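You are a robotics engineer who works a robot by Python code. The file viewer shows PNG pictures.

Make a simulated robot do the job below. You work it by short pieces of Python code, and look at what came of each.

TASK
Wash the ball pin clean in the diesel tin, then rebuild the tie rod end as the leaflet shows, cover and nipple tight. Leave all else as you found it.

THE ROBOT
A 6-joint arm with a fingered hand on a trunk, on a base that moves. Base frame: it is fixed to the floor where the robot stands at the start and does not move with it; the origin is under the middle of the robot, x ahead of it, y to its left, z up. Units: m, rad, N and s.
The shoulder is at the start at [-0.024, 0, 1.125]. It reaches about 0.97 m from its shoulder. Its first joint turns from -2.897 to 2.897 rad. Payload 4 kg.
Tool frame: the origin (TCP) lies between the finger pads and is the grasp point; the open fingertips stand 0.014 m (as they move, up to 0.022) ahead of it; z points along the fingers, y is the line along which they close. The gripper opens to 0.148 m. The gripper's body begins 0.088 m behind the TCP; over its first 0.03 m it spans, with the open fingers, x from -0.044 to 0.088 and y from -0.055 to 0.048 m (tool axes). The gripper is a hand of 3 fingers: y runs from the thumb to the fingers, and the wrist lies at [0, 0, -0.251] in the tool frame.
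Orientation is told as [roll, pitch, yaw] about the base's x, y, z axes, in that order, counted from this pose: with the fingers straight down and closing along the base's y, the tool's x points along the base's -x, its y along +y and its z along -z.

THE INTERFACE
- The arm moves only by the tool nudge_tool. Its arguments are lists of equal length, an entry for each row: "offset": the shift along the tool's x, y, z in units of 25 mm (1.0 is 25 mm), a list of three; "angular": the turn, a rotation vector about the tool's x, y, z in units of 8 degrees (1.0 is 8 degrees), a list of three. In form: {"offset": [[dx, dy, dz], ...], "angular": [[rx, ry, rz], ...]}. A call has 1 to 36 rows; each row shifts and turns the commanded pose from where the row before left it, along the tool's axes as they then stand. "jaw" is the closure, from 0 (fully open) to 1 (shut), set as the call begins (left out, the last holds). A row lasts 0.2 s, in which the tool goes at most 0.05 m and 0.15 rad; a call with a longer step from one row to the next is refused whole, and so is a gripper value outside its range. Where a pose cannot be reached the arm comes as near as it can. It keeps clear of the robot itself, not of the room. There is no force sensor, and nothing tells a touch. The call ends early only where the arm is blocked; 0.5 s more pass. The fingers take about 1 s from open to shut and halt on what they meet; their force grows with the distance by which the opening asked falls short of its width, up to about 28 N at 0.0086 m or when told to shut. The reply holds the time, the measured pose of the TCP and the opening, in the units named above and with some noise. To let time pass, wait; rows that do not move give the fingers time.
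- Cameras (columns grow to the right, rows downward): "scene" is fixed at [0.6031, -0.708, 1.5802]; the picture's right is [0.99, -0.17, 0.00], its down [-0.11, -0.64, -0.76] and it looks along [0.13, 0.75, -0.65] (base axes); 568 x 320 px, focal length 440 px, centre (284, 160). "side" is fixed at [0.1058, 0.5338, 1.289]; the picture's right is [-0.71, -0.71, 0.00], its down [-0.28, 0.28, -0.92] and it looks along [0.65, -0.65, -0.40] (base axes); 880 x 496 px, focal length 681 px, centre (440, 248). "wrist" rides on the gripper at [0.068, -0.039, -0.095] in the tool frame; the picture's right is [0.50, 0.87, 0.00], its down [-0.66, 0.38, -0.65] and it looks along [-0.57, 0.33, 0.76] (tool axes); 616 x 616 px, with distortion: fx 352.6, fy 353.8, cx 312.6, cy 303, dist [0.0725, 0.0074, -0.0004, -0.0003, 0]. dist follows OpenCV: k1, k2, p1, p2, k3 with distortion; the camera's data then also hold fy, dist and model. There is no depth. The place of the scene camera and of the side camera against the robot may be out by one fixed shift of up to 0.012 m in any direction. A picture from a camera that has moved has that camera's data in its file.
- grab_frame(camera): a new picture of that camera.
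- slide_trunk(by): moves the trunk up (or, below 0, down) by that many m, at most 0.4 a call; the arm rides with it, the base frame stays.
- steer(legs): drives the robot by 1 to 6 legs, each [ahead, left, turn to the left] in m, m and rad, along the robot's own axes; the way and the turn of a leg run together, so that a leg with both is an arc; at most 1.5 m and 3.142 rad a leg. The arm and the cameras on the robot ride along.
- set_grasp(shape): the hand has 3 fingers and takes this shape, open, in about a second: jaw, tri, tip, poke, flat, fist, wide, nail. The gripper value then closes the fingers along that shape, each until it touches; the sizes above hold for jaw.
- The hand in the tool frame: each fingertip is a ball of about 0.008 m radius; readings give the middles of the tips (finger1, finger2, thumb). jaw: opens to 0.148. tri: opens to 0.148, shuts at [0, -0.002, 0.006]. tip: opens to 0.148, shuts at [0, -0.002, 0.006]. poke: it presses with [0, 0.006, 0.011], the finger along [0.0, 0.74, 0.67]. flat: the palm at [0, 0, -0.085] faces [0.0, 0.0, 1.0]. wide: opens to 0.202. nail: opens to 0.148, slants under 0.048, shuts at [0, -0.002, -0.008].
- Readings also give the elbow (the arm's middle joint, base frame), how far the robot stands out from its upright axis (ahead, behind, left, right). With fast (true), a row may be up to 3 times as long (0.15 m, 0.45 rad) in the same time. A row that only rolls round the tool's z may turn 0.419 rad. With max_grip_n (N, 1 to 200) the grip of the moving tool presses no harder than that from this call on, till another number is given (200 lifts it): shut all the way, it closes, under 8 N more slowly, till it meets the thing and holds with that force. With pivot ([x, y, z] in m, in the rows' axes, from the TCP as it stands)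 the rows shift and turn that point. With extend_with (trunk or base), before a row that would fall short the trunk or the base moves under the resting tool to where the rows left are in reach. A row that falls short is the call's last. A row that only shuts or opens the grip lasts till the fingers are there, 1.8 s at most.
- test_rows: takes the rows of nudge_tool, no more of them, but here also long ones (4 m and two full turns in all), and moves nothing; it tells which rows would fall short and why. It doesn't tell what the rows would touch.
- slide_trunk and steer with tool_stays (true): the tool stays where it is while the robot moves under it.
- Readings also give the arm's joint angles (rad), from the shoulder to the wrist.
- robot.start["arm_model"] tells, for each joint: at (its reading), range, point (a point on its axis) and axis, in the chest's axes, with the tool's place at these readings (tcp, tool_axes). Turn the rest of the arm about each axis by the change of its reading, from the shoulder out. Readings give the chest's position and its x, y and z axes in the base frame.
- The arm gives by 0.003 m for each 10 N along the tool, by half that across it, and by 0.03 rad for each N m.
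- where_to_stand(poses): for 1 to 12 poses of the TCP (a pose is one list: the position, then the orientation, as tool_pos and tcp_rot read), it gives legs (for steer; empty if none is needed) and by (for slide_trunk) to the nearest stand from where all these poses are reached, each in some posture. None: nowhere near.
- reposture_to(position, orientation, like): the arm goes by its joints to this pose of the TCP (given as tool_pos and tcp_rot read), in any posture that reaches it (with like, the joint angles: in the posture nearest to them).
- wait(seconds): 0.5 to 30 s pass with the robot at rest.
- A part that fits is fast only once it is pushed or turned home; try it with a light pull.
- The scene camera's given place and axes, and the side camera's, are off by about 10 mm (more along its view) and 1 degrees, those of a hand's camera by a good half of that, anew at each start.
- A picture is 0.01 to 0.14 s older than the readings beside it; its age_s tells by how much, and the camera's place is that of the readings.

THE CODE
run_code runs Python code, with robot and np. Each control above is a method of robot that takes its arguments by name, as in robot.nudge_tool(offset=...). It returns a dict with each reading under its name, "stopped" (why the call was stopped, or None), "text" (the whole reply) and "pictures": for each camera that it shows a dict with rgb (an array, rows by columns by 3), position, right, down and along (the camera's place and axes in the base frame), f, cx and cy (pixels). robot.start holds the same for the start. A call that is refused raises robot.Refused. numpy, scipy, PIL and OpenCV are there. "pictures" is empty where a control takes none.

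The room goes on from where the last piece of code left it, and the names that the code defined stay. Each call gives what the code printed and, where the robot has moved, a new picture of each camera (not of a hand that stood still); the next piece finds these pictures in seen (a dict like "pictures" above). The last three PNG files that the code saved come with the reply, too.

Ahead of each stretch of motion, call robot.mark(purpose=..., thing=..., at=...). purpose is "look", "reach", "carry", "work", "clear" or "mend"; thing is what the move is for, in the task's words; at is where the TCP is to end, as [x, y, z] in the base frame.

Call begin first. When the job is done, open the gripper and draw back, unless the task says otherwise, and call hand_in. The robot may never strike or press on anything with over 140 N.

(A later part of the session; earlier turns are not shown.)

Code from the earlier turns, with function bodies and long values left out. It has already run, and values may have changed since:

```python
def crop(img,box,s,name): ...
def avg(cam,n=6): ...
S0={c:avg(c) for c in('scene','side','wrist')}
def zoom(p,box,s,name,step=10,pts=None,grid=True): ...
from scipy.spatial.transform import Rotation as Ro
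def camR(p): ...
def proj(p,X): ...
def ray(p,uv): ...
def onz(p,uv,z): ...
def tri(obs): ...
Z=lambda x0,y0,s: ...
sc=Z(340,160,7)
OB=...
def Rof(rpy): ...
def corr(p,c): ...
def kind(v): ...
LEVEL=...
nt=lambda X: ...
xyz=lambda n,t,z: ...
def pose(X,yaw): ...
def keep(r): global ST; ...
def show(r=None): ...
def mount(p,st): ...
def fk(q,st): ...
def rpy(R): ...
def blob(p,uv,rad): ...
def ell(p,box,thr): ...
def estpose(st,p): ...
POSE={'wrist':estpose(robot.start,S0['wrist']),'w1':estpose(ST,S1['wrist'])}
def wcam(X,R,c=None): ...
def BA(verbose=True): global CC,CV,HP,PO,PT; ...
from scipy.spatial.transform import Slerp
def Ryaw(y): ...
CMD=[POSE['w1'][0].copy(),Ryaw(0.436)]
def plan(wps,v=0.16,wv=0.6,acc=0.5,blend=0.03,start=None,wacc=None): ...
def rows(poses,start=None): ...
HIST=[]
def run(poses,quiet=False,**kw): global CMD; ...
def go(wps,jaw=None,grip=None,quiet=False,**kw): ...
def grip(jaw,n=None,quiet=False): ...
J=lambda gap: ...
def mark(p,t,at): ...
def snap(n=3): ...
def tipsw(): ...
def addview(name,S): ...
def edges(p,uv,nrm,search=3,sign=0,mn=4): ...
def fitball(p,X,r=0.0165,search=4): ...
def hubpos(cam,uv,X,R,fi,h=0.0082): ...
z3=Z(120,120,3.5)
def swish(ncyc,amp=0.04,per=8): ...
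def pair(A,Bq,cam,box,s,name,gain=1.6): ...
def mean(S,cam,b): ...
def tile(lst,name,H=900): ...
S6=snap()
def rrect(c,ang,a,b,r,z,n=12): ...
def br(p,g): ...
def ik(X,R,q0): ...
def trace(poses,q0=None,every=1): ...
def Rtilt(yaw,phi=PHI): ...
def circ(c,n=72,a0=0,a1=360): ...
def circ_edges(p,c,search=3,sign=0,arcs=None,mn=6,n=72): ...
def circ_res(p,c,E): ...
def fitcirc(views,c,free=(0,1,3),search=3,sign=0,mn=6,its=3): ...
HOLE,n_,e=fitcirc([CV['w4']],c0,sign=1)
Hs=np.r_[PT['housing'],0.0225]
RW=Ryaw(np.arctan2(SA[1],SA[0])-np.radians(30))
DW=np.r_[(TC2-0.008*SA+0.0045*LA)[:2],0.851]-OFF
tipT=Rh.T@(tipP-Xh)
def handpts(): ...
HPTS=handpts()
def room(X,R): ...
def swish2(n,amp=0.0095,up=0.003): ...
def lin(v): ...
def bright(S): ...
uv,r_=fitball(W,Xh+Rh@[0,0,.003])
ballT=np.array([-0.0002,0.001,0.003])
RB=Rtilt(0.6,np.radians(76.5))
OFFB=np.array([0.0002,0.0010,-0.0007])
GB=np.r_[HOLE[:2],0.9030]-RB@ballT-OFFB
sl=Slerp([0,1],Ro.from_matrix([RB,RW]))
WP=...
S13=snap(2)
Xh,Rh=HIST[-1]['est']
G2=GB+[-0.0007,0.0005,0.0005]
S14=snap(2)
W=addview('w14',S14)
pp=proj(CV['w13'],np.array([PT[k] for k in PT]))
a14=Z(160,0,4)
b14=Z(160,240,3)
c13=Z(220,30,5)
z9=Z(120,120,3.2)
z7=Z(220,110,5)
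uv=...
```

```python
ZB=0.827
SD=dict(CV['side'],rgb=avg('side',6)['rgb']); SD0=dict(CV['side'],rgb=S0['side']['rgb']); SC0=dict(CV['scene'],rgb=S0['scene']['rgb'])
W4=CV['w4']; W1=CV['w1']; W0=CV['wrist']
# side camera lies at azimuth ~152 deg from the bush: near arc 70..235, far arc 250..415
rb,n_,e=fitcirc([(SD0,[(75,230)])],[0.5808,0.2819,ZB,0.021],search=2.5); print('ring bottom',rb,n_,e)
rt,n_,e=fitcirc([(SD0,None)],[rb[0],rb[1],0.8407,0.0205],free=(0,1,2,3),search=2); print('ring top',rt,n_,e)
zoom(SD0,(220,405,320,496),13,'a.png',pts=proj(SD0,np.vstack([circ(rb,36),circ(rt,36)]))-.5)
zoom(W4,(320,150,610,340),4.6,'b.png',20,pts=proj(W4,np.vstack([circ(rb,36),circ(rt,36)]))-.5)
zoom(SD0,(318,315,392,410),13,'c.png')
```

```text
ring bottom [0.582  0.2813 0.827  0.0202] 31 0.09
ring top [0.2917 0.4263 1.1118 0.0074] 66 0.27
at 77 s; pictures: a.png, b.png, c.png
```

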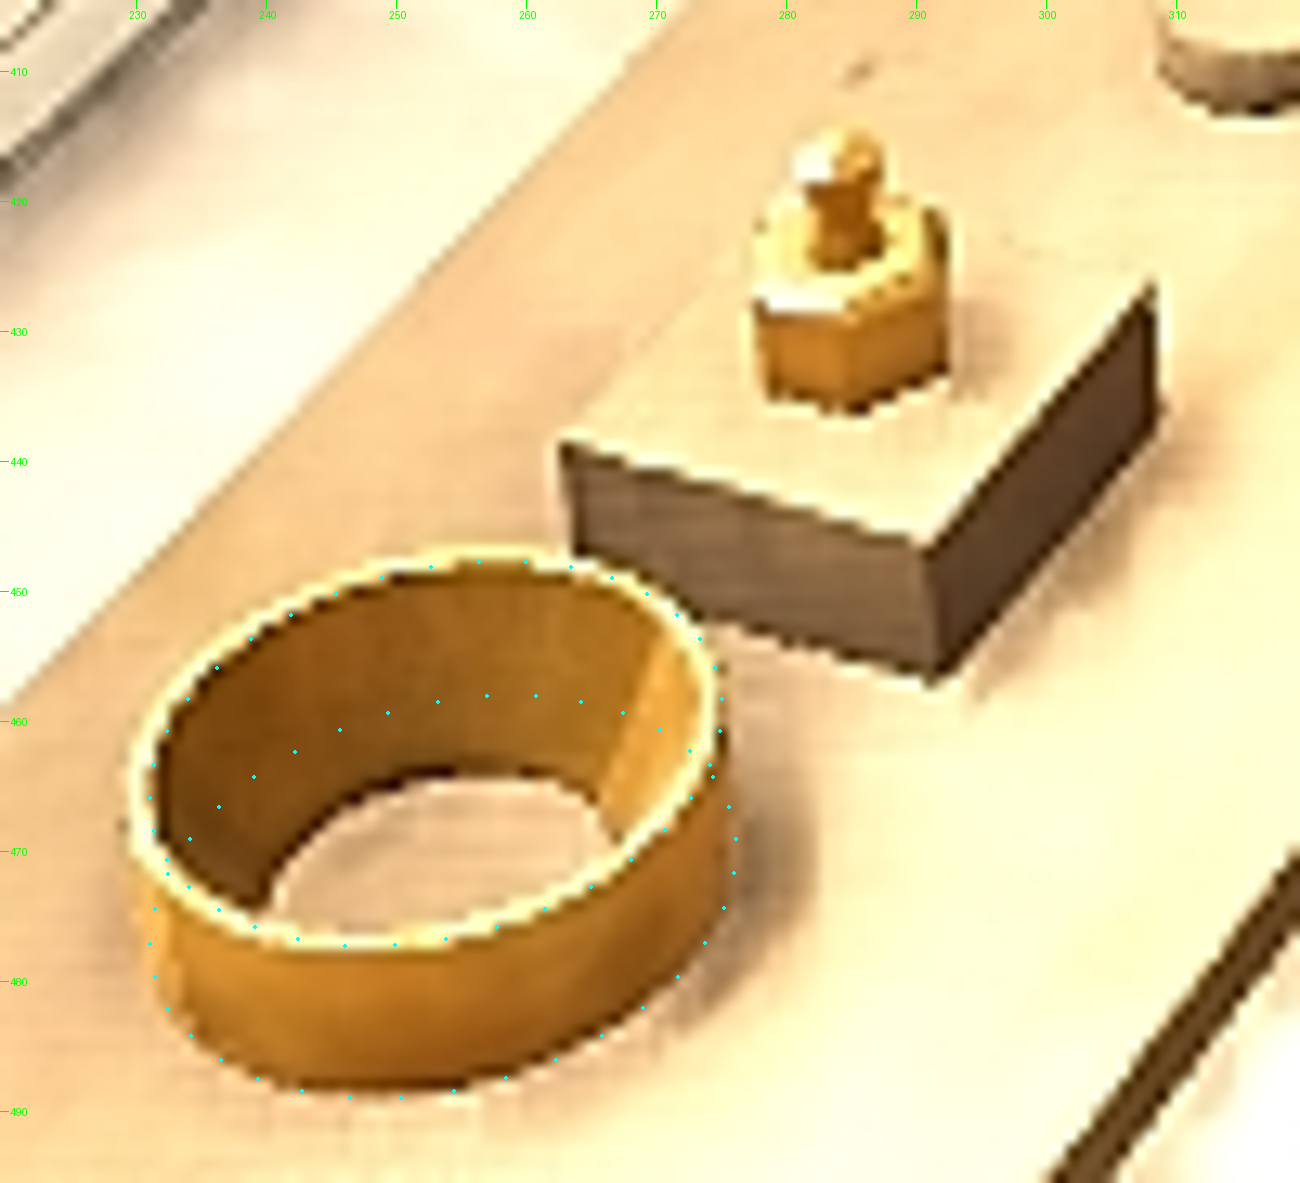

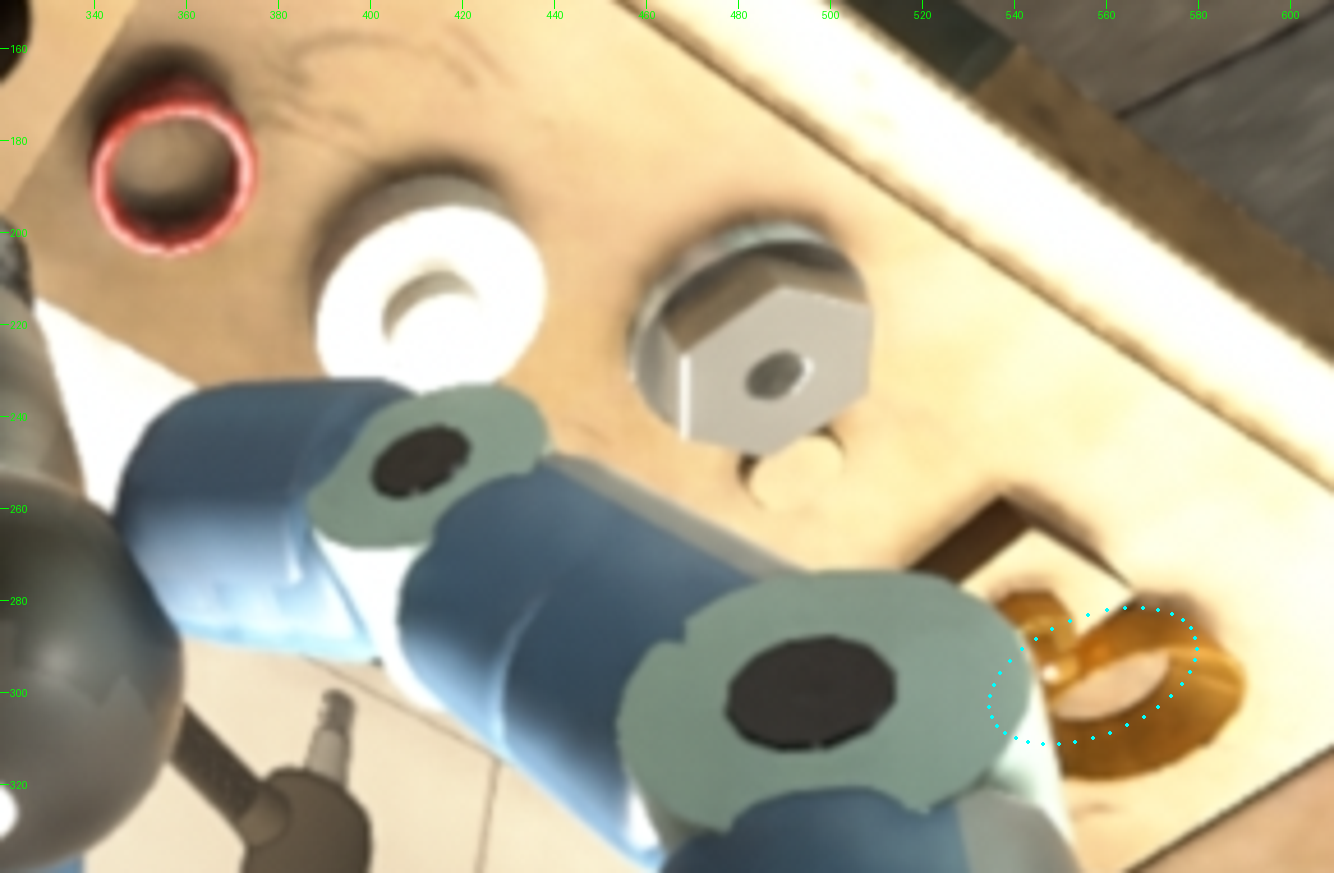

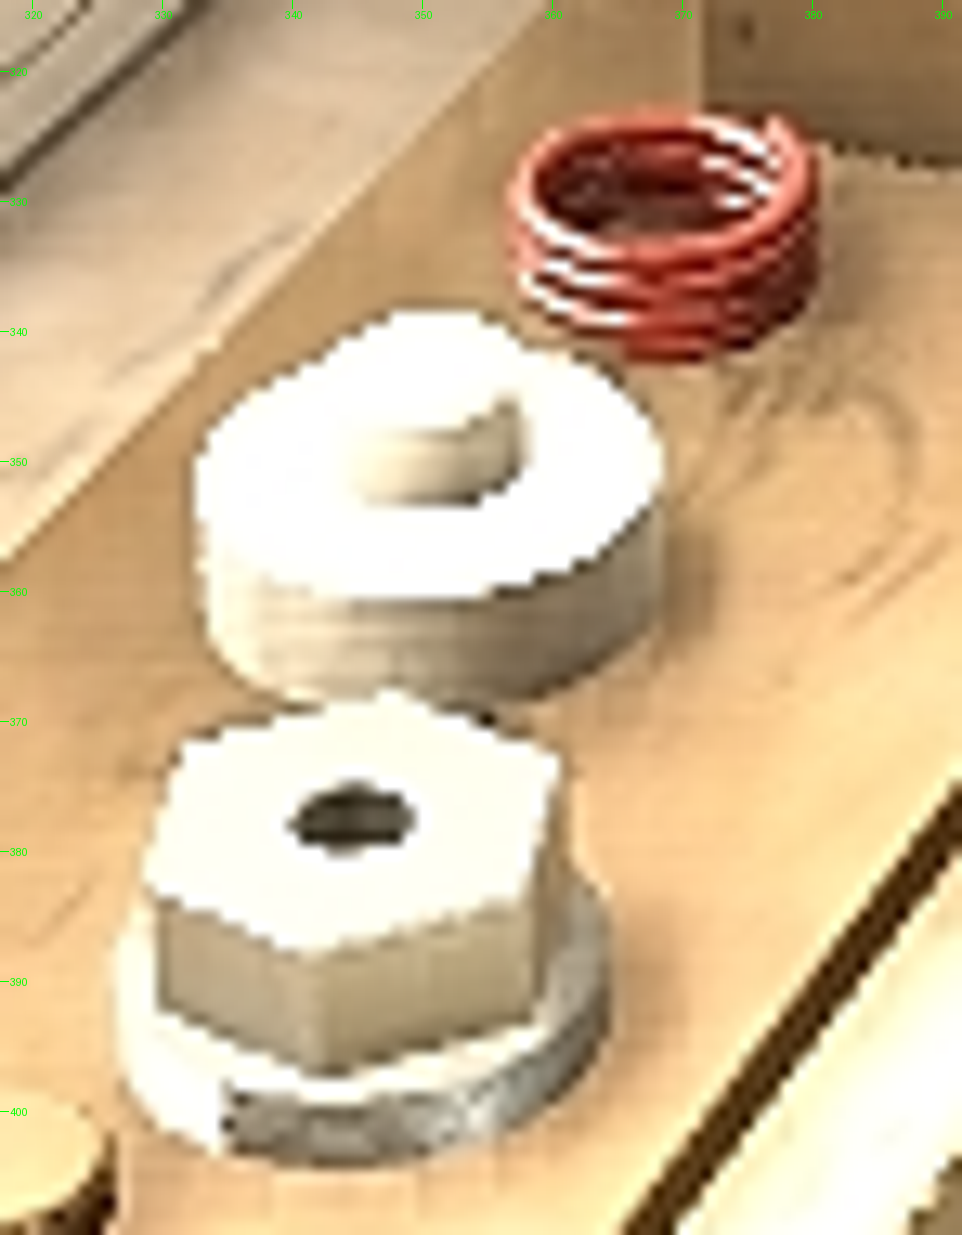

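```python
RING=np.array([0.5815,0.2816,0.8407,0.0205])
RR=Ryaw(1.4); X0=CMD[0].copy(); R0_=CMD[1].copy()
sl=Slerp([0,1],Ro.from_matrix([R0_,RR]))
OFF=np.array([0.0003,0.0006,-0.0003])
Hv=np.r_[RING[:2],0.872]-OFF
WP=[(X0-0.045*R0_[:,2]+[0,0,0.004],R0_),(xyz(0.635,0.12,0.95),sl(0.6).as_matrix()),(Hv+[0,0,0.05],RR),(Hv,RR)]
path=plan(WP,v=0.16,wv=0.65,acc=0.4,blend=[0.015,0.06,0.025])
for X,R in path[::2]: print(nt(X).round(3),'wrist',nt(X-0.251*R[:,2]).round(3),'low',(X+HPTS@R.T)[:,2].min().round(3))
trace(path,every=4)
o,a=rows(path); print(len(path),robot.test_rows(offset=o,angular=a)['text'])
```

```text
[0.633 0.281 0.908] wrist [0.592 0.04  0.967] low 0.877
[0.628 0.236 0.922] wrist [ 0.582 -0.     0.992] low 0.891
[0.63  0.202 0.931] wrist [ 0.57  -0.01   1.051] low 0.9
[0.632 0.167 0.939] wrist [ 0.568 -0.01   1.105] low 0.91
[0.634 0.131 0.943] wrist [ 0.576 -0.003  1.147] low 0.916
[0.638 0.082 0.941] wrist [ 0.594 -0.003  1.173] low 0.918
[0.642 0.026 0.93 ] wrist [ 0.622 -0.009  1.178] low 0.911
[ 0.645 -0.013  0.904] wrist [ 0.645 -0.013  1.155] low 0.888
[ 0.645 -0.014  0.872] wrist [ 0.645 -0.014  1.123] low 0.857
0 [-0.67  0.91  0.    1.86 -1.06  1.53 -0.19] 0.0
4 [-0.79  0.75  0.    1.87 -0.96  1.38 -0.44] 0.0
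8 [-0.79  0.54  0.    1.89 -0.78  1.06 -0.87] 0.0
12 [-0.74  0.55  0.    1.74 -0.34  0.82 -1.48] 0.0
16 [-0.71  0.68  0.    1.66 -0.13  0.7  -1.73] 0.0
17 every row is in reach
fingertips at the last pose, as now bent (base frame): [[0.56, 0.255, 0.866], [0.57, 0.316, 0.866], [0.617, 0.276, 0.866]]
at 77 s; pictures: scene, wrist, side
```

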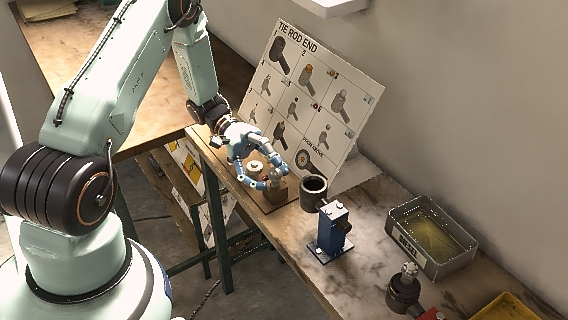

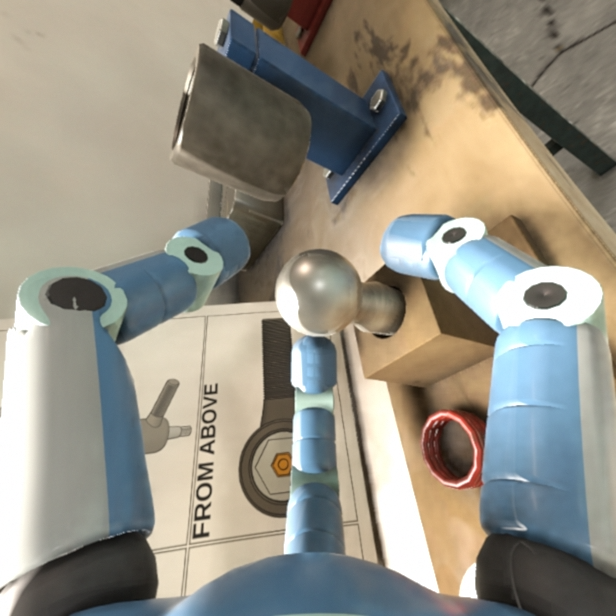

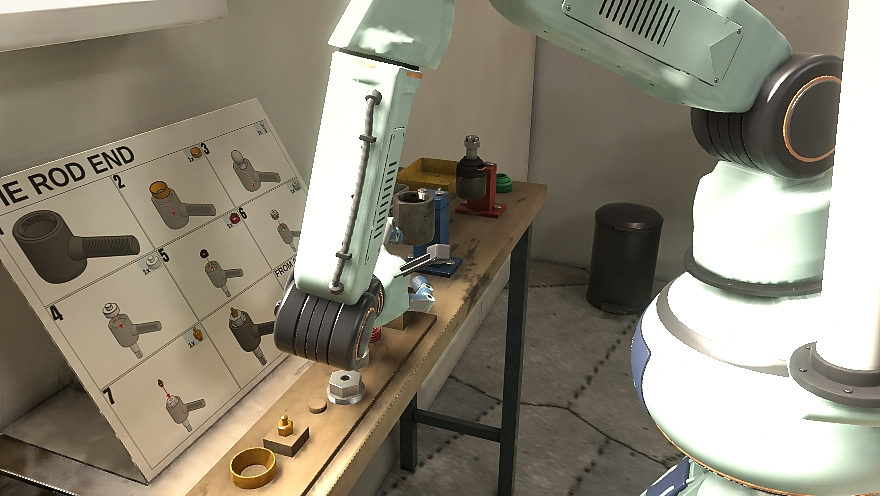

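```python
mark('reach','bush (brass ring)',np.r_[RING[:2],0.8435])
run(path)
S15=snap(3); W=addview('w15',S15)
rt,n_,e=fitcirc([W],RING,search=4,sign=1); print(rt,n_,e)
zoom(W,(180,90,450,340),5,'a.png',20,pts=proj(W,np.vstack([circ(RING,36),circ(np.r_[RING[:2],ZB,RING[3]],36)]))-.5)
zoom(S15['side'],(170,330,330,496),7,'b.png',pts=proj(CV['side'],tipsw())-.5)
```

```text
t 81.0 pos [0.5822, 0.2807, 0.8719] rot [0.0, -0.001, 1.395] gap 0.0577 stopped None
  tips [[0.0314, 0.0184, 0.0059], [-0.0309, 0.0173, 0.006], [-0.0004, -0.0359, 0.006]] q [-0.707, 0.682, 0.0, 1.665, -0.134, 0.696, -1.723] base [0.3774, -0.1984, 0.432]
  est-cmd mm [0.5 1.  0. ] read-cmd [ 1.  -0.3 -0.4] fk-cmd [0.9 0.  0.2] rot mrad [ 0.1 -0.  -5.1] chest [0.328, -0.2233, 1.1301]
[0.58   0.2815 0.8407 0.0216] 26 0.34
at 81 s; pictures: scene, wrist, side, a.png, b.png
```

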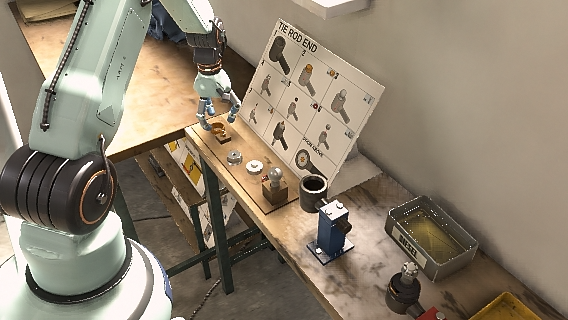

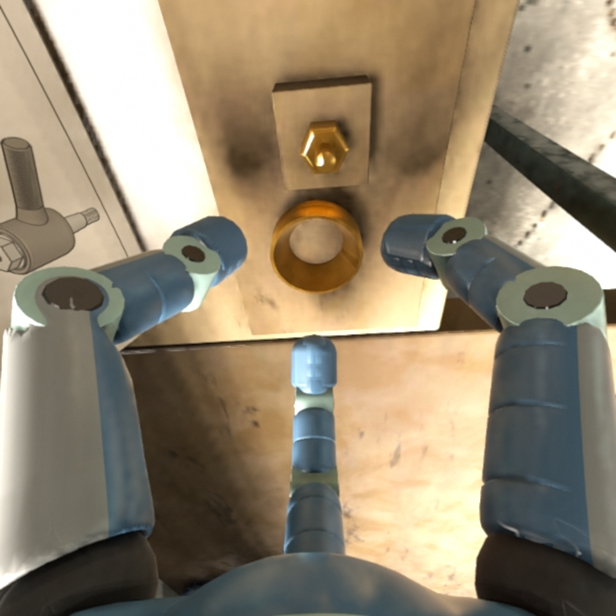

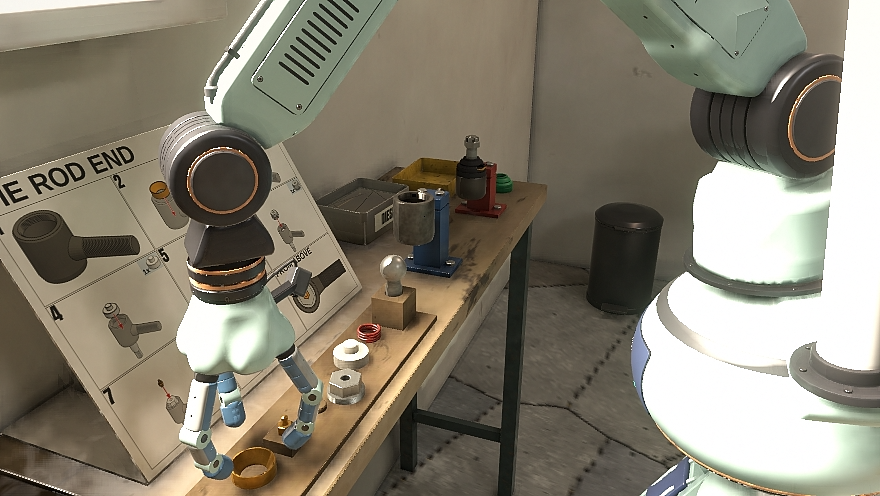

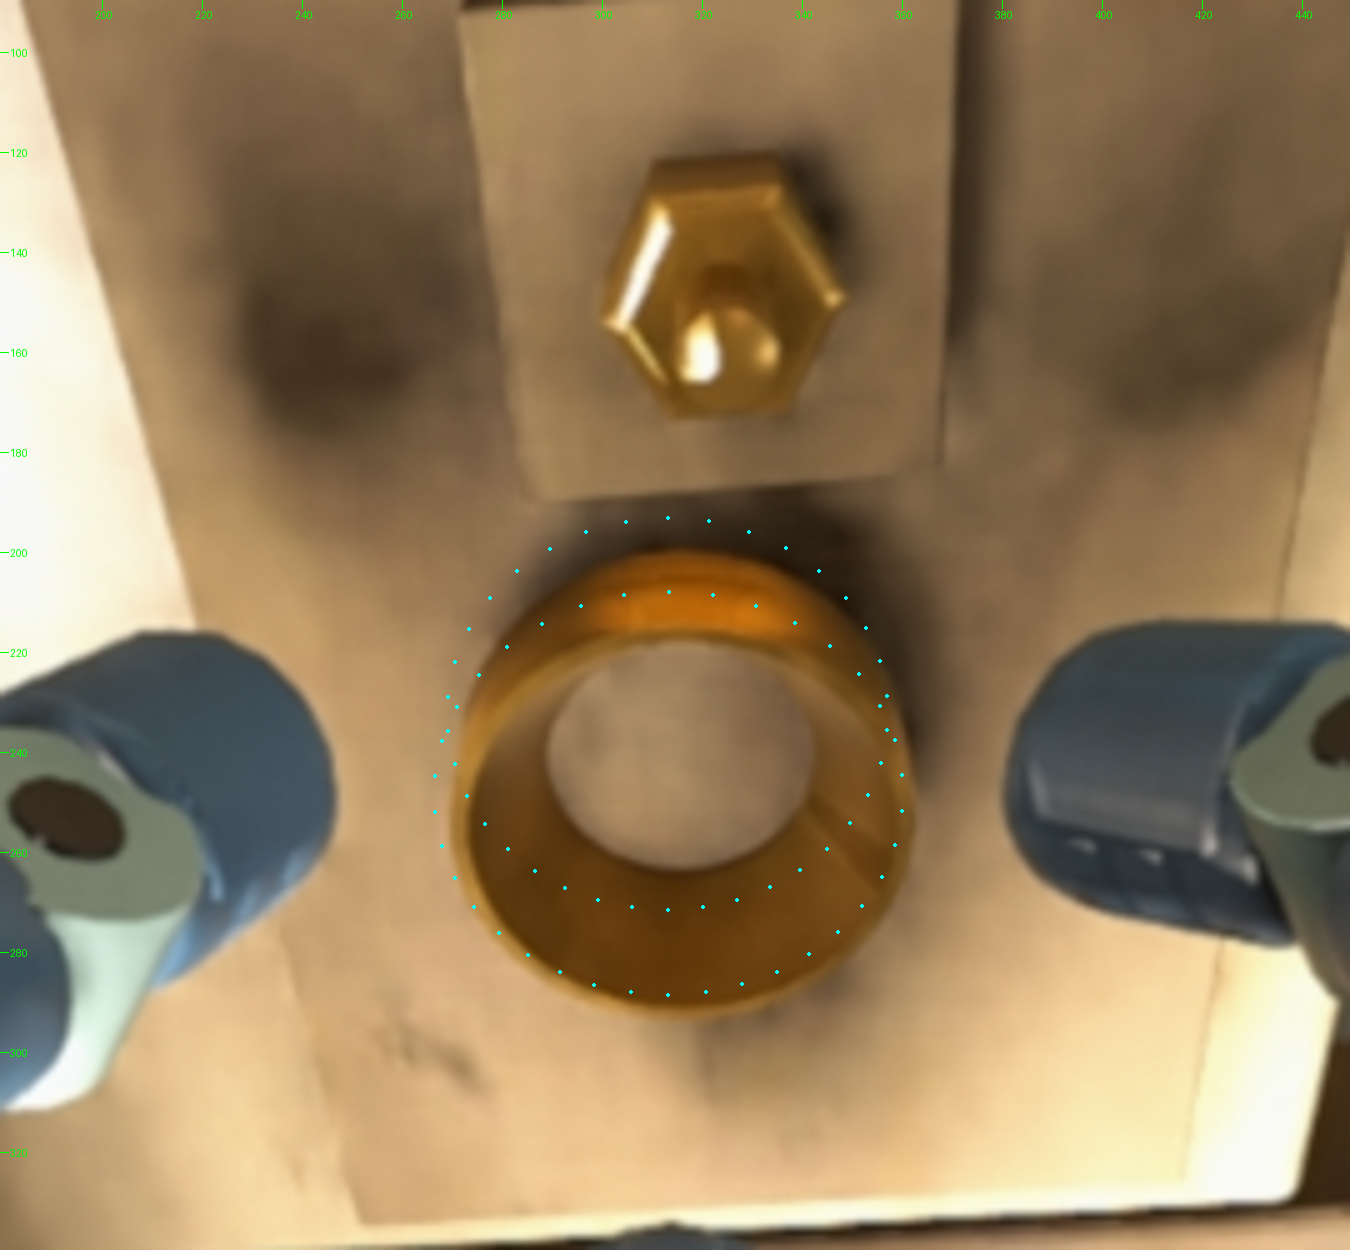

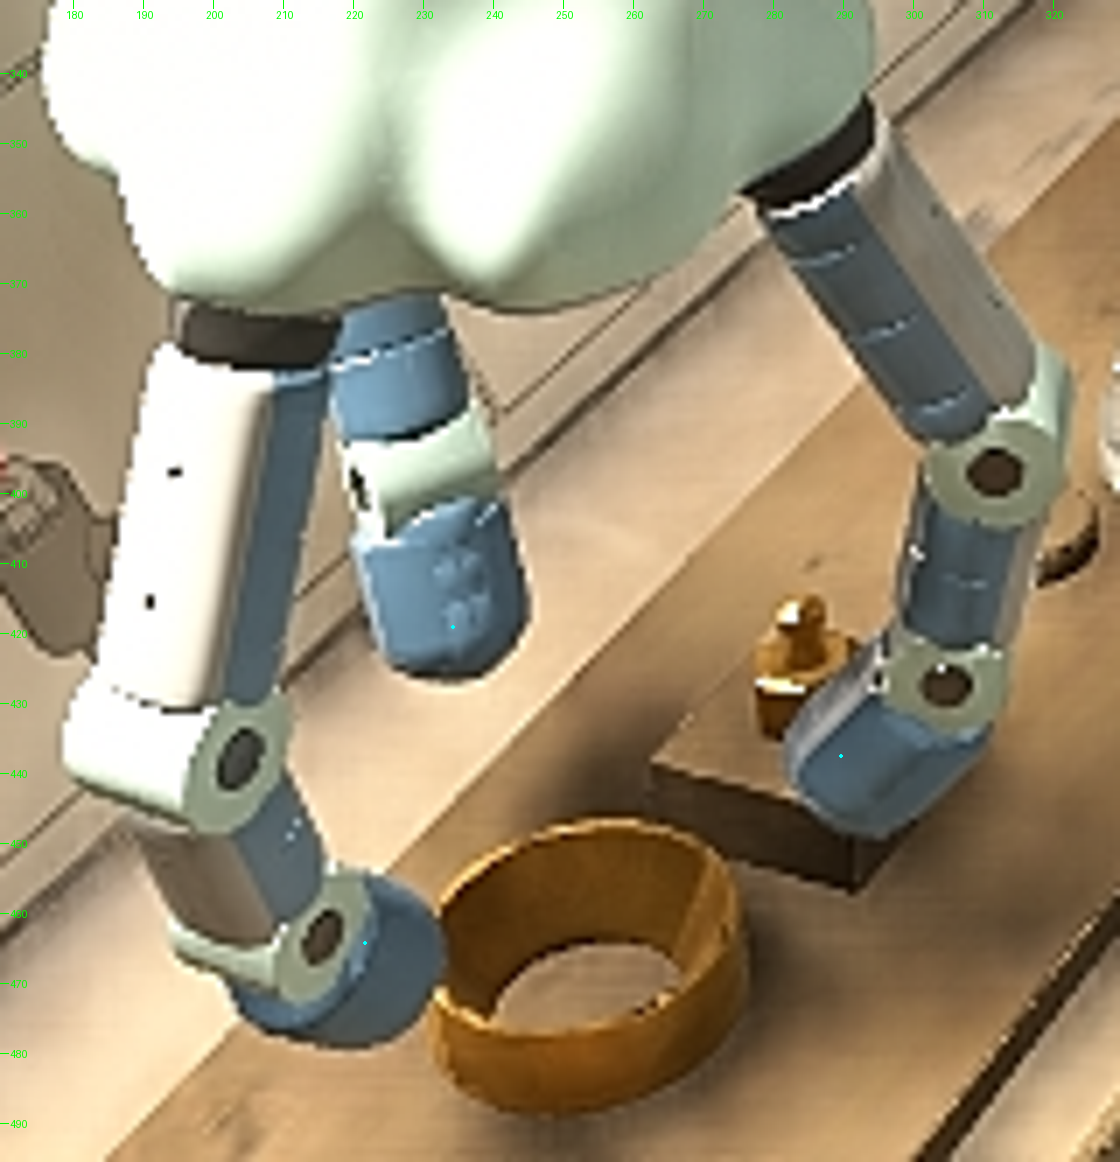

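```python
SDn=dict(CV['side'],rgb=S15['side']['rgb'])
c=np.r_[onz(W,(180+683/5,90+818/5),0.8407),0.0203]
rt,n_,e=fitcirc([(W,[(20,200)])],c,search=3,sign=1); print('top wrist',rt,n_,e)
rt2,n_,e=fitcirc([(W,[(20,200)]),(SDn,[(-80,40)])],rt,free=(0,1,2,3),search=2,sign=1); print('top both',rt2,n_,e)
c=np.r_[onz(W,(180+681/5,90+750/5),ZB),0.0128]
ri,n_,e=fitcirc([(W,[(-10,230)])],c,search=3,sign=-1); print('hole wrist',ri,n_,e)
ri2,n_,e=fitcirc([(W,[(-10,230)]),(SDn,[(-90,20)])],ri,free=(0,1,2,3),search=2,sign=-1); print('hole both',ri2,n_,e)
# finger outline in the side view, in finger 1's plane
Xh,Rh=HIST[-1]['est']; s15=Z(170,330,7)
for uv in((785,770),(800,803),(830,825),(872,836),(910,815),(985,748)):
    print(hubpos(CV['side'],s15(*uv),Xh,Rh,0,0.0))
print('hubA',hubpos(CV['side'],s15(947,684),Xh,Rh,0))
```

```text
top wrist [0.5788 0.2833 0.8407 0.0199] 34 0.21
top both [0.5791 0.2826 0.842  0.0196] 57 0.19
hole wrist [0.5793 0.2839 0.827  0.0125] 45 0.09
hole both [0.5797 0.2829 0.8289 0.0123] 67 0.1
[0.029  0.0079]
[0.0305 0.0134]
[0.034  0.0172]
[0.0392 0.0194]
[0.0443 0.0163]
[0.0547 0.0062]
hubA [ 0.0518 -0.0109]
at 81 s; pictures: none, as the robot has not moved
```

```python
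RING=np.array([0.5793,0.2832,0.8413,0.0198])
OFF=np.array([0.0005,0.0009,0.0])
G=np.r_[RING[:2],0.8442]-OFF
mark('reach','bush (brass ring)',G)
go([(G+[0,0,0.016],None),(G,None)],v=0.06,blend=0.01)
grip(1,8)
S16=snap(3); W=addview('w16',S16)
zoom(W,(180,170,450,400),5,'a.png',20,pts=proj(W,np.vstack([circ(RING,36),tipsw()]))-.5)
zoom(S16['side'],(170,350,330,496),7,'b.png',pts=proj(CV['side'],tipsw())-.5)
```

```text
t 82.0 pos [0.5816, 0.2828, 0.8446] rot [0.0, -0.001, 1.395] gap 0.0577 stopped None
  tips [[0.0314, 0.0184, 0.0059], [-0.0309, 0.0173, 0.006], [-0.0004, -0.0359, 0.006]] q [-0.707, 0.737, 0.0, 1.658, -0.143, 0.651, -1.714] base [0.3775, -0.1984, 0.432]
  est-cmd mm [2.1 1.2 0.3] read-cmd [2.8 0.5 0.4] fk-cmd [ 1.4 -0.2  0.4] rot mrad [ 0.9 -0.5 -5.2] chest [0.328, -0.2233, 1.1301]
t 83.7 pos [0.5816, 0.283, 0.8441] rot [0.0, -0.001, 1.395] gap 0.0378 stopped None
  tips [[0.0224, 0.0143, 0.0051], [-0.022, 0.0127, 0.0047], [-0.0002, -0.0247, 0.0054]] q [-0.707, 0.737, 0.0, 1.658, -0.143, 0.649, -1.714] base [0.3775, -0.1984, 0.432]
  est-cmd mm [ 2.1  1.5 -0.2] read-cmd [ 2.8  0.7 -0.1] fk-cmd [1.5 0.3 0.3] rot mrad [ 0.8 -0.6 -5.3] chest [0.328, -0.2233, 1.1301]
at 84 s; pictures: scene, wrist, side, a.png, b.png
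```

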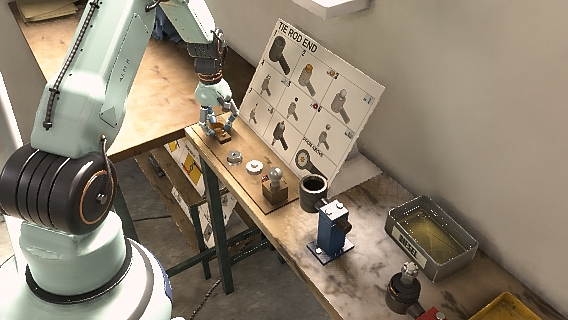

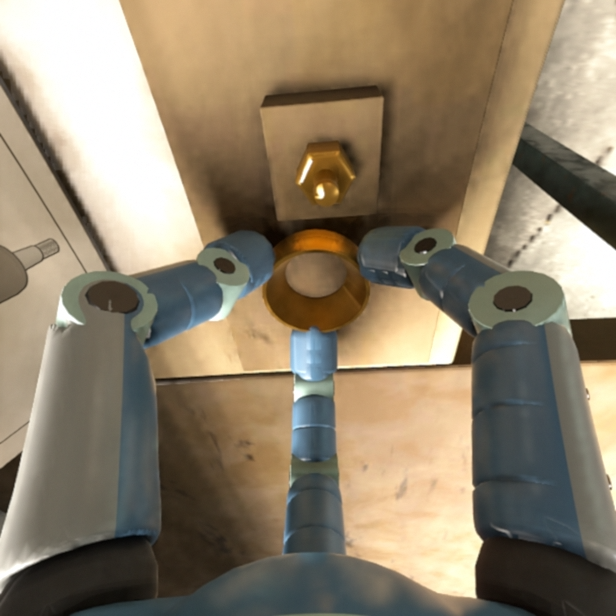

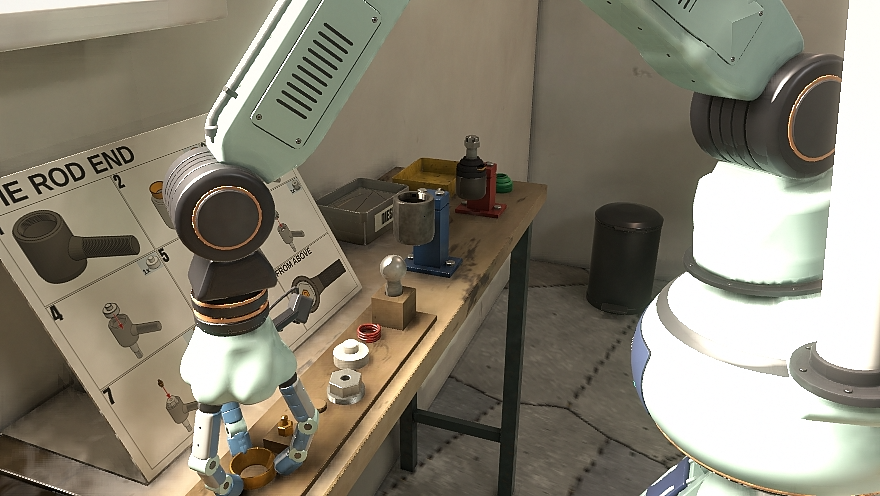

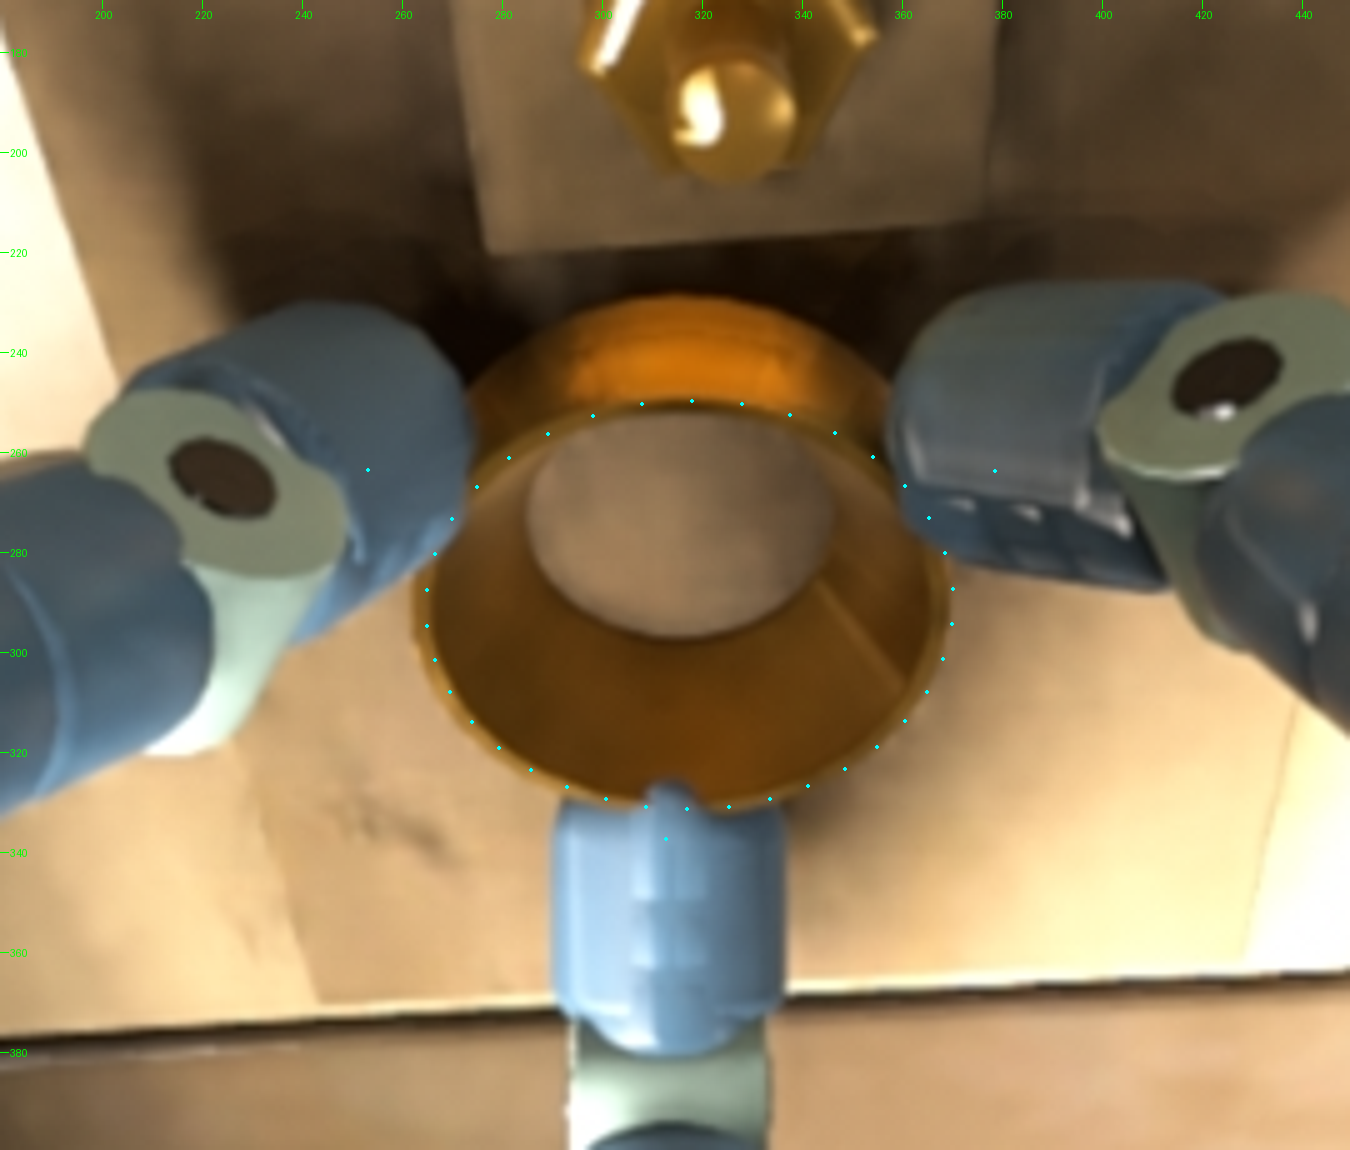

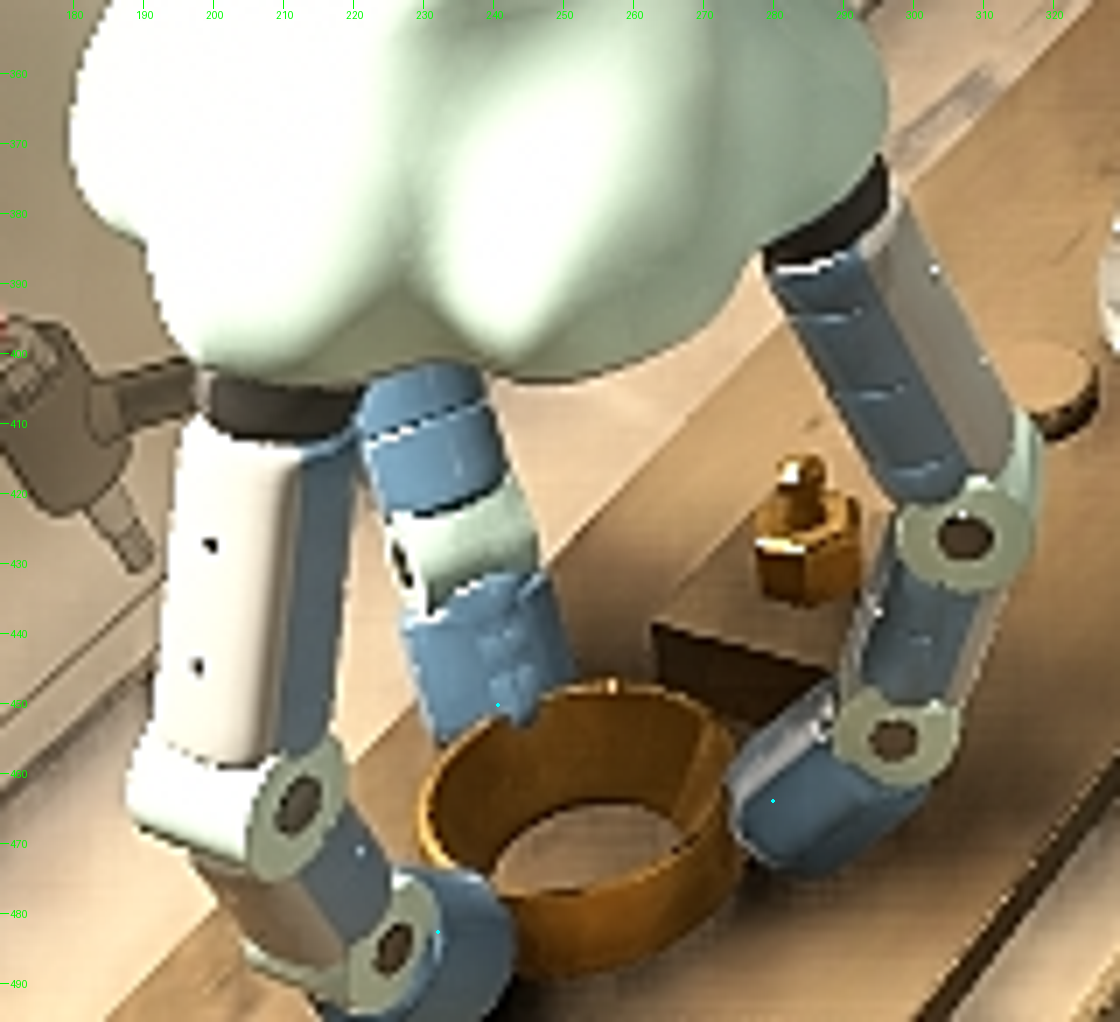

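```python
HO=np.r_[PT['housing'][:2],0.9553]
RH=Ryaw(0.8); OFF=np.array([0.0004,0.0007,-0.0003])
Hv=HO+[0,0,0.026]-OFF
mark('carry','bush (brass ring)',HO+[0,0,0.014])
X0=CMD[0].copy()
go([(X0+[0,0,0.06],None),(xyz(0.65,0.25,1.005),Ryaw(0.95)),(Hv+[0,0,0.03],RH),(Hv,RH)],v=0.17,acc=0.35,blend=[0.04,0.1,0.02])
S17=snap(3); W=addview('w17',S17)
Xh,Rh=HIST[-1]['est']
rim=np.r_[HO,0.0221]; rimo=np.r_[HO,0.0276]
rg=np.r_[(Xh)[:2],Xh[2]-0.003,0.0198]
zoom(W,(200,160,430,370),5.5,'a.png',20,pts=proj(W,np.vstack([circ(rim,36),circ(rimo,36),circ(rg,36)]))-.5)
zoom(S17['side'],(370,150,460,250),11,'b.png')
zoom(S17['scene'],(280,145,350,215),13,'c.png')
```

```text
t 87.7 pos [0.7663, -0.098, 0.9828] rot [0.001, 0.001, 0.798] gap 0.037 stopped None
  tips [[0.0224, 0.0143, 0.0051], [-0.0229, 0.0126, 0.0061], [0.0001, -0.0249, 0.0061]] q [0.176, 0.225, 0.0, 2.051, 0.035, 0.737, -2.136] base [0.3775, -0.1984, 0.432]
  est-cmd mm [0.3 0.4 1.3] read-cmd [0.7 0.5 1.2] fk-cmd [-0.  -0.2  0.7] rot mrad [-0.2  1.5 -1.4] chest [0.3281, -0.2233, 1.1301]
at 88 s; pictures: scene, wrist, side, a.png, b.png, c.png
```

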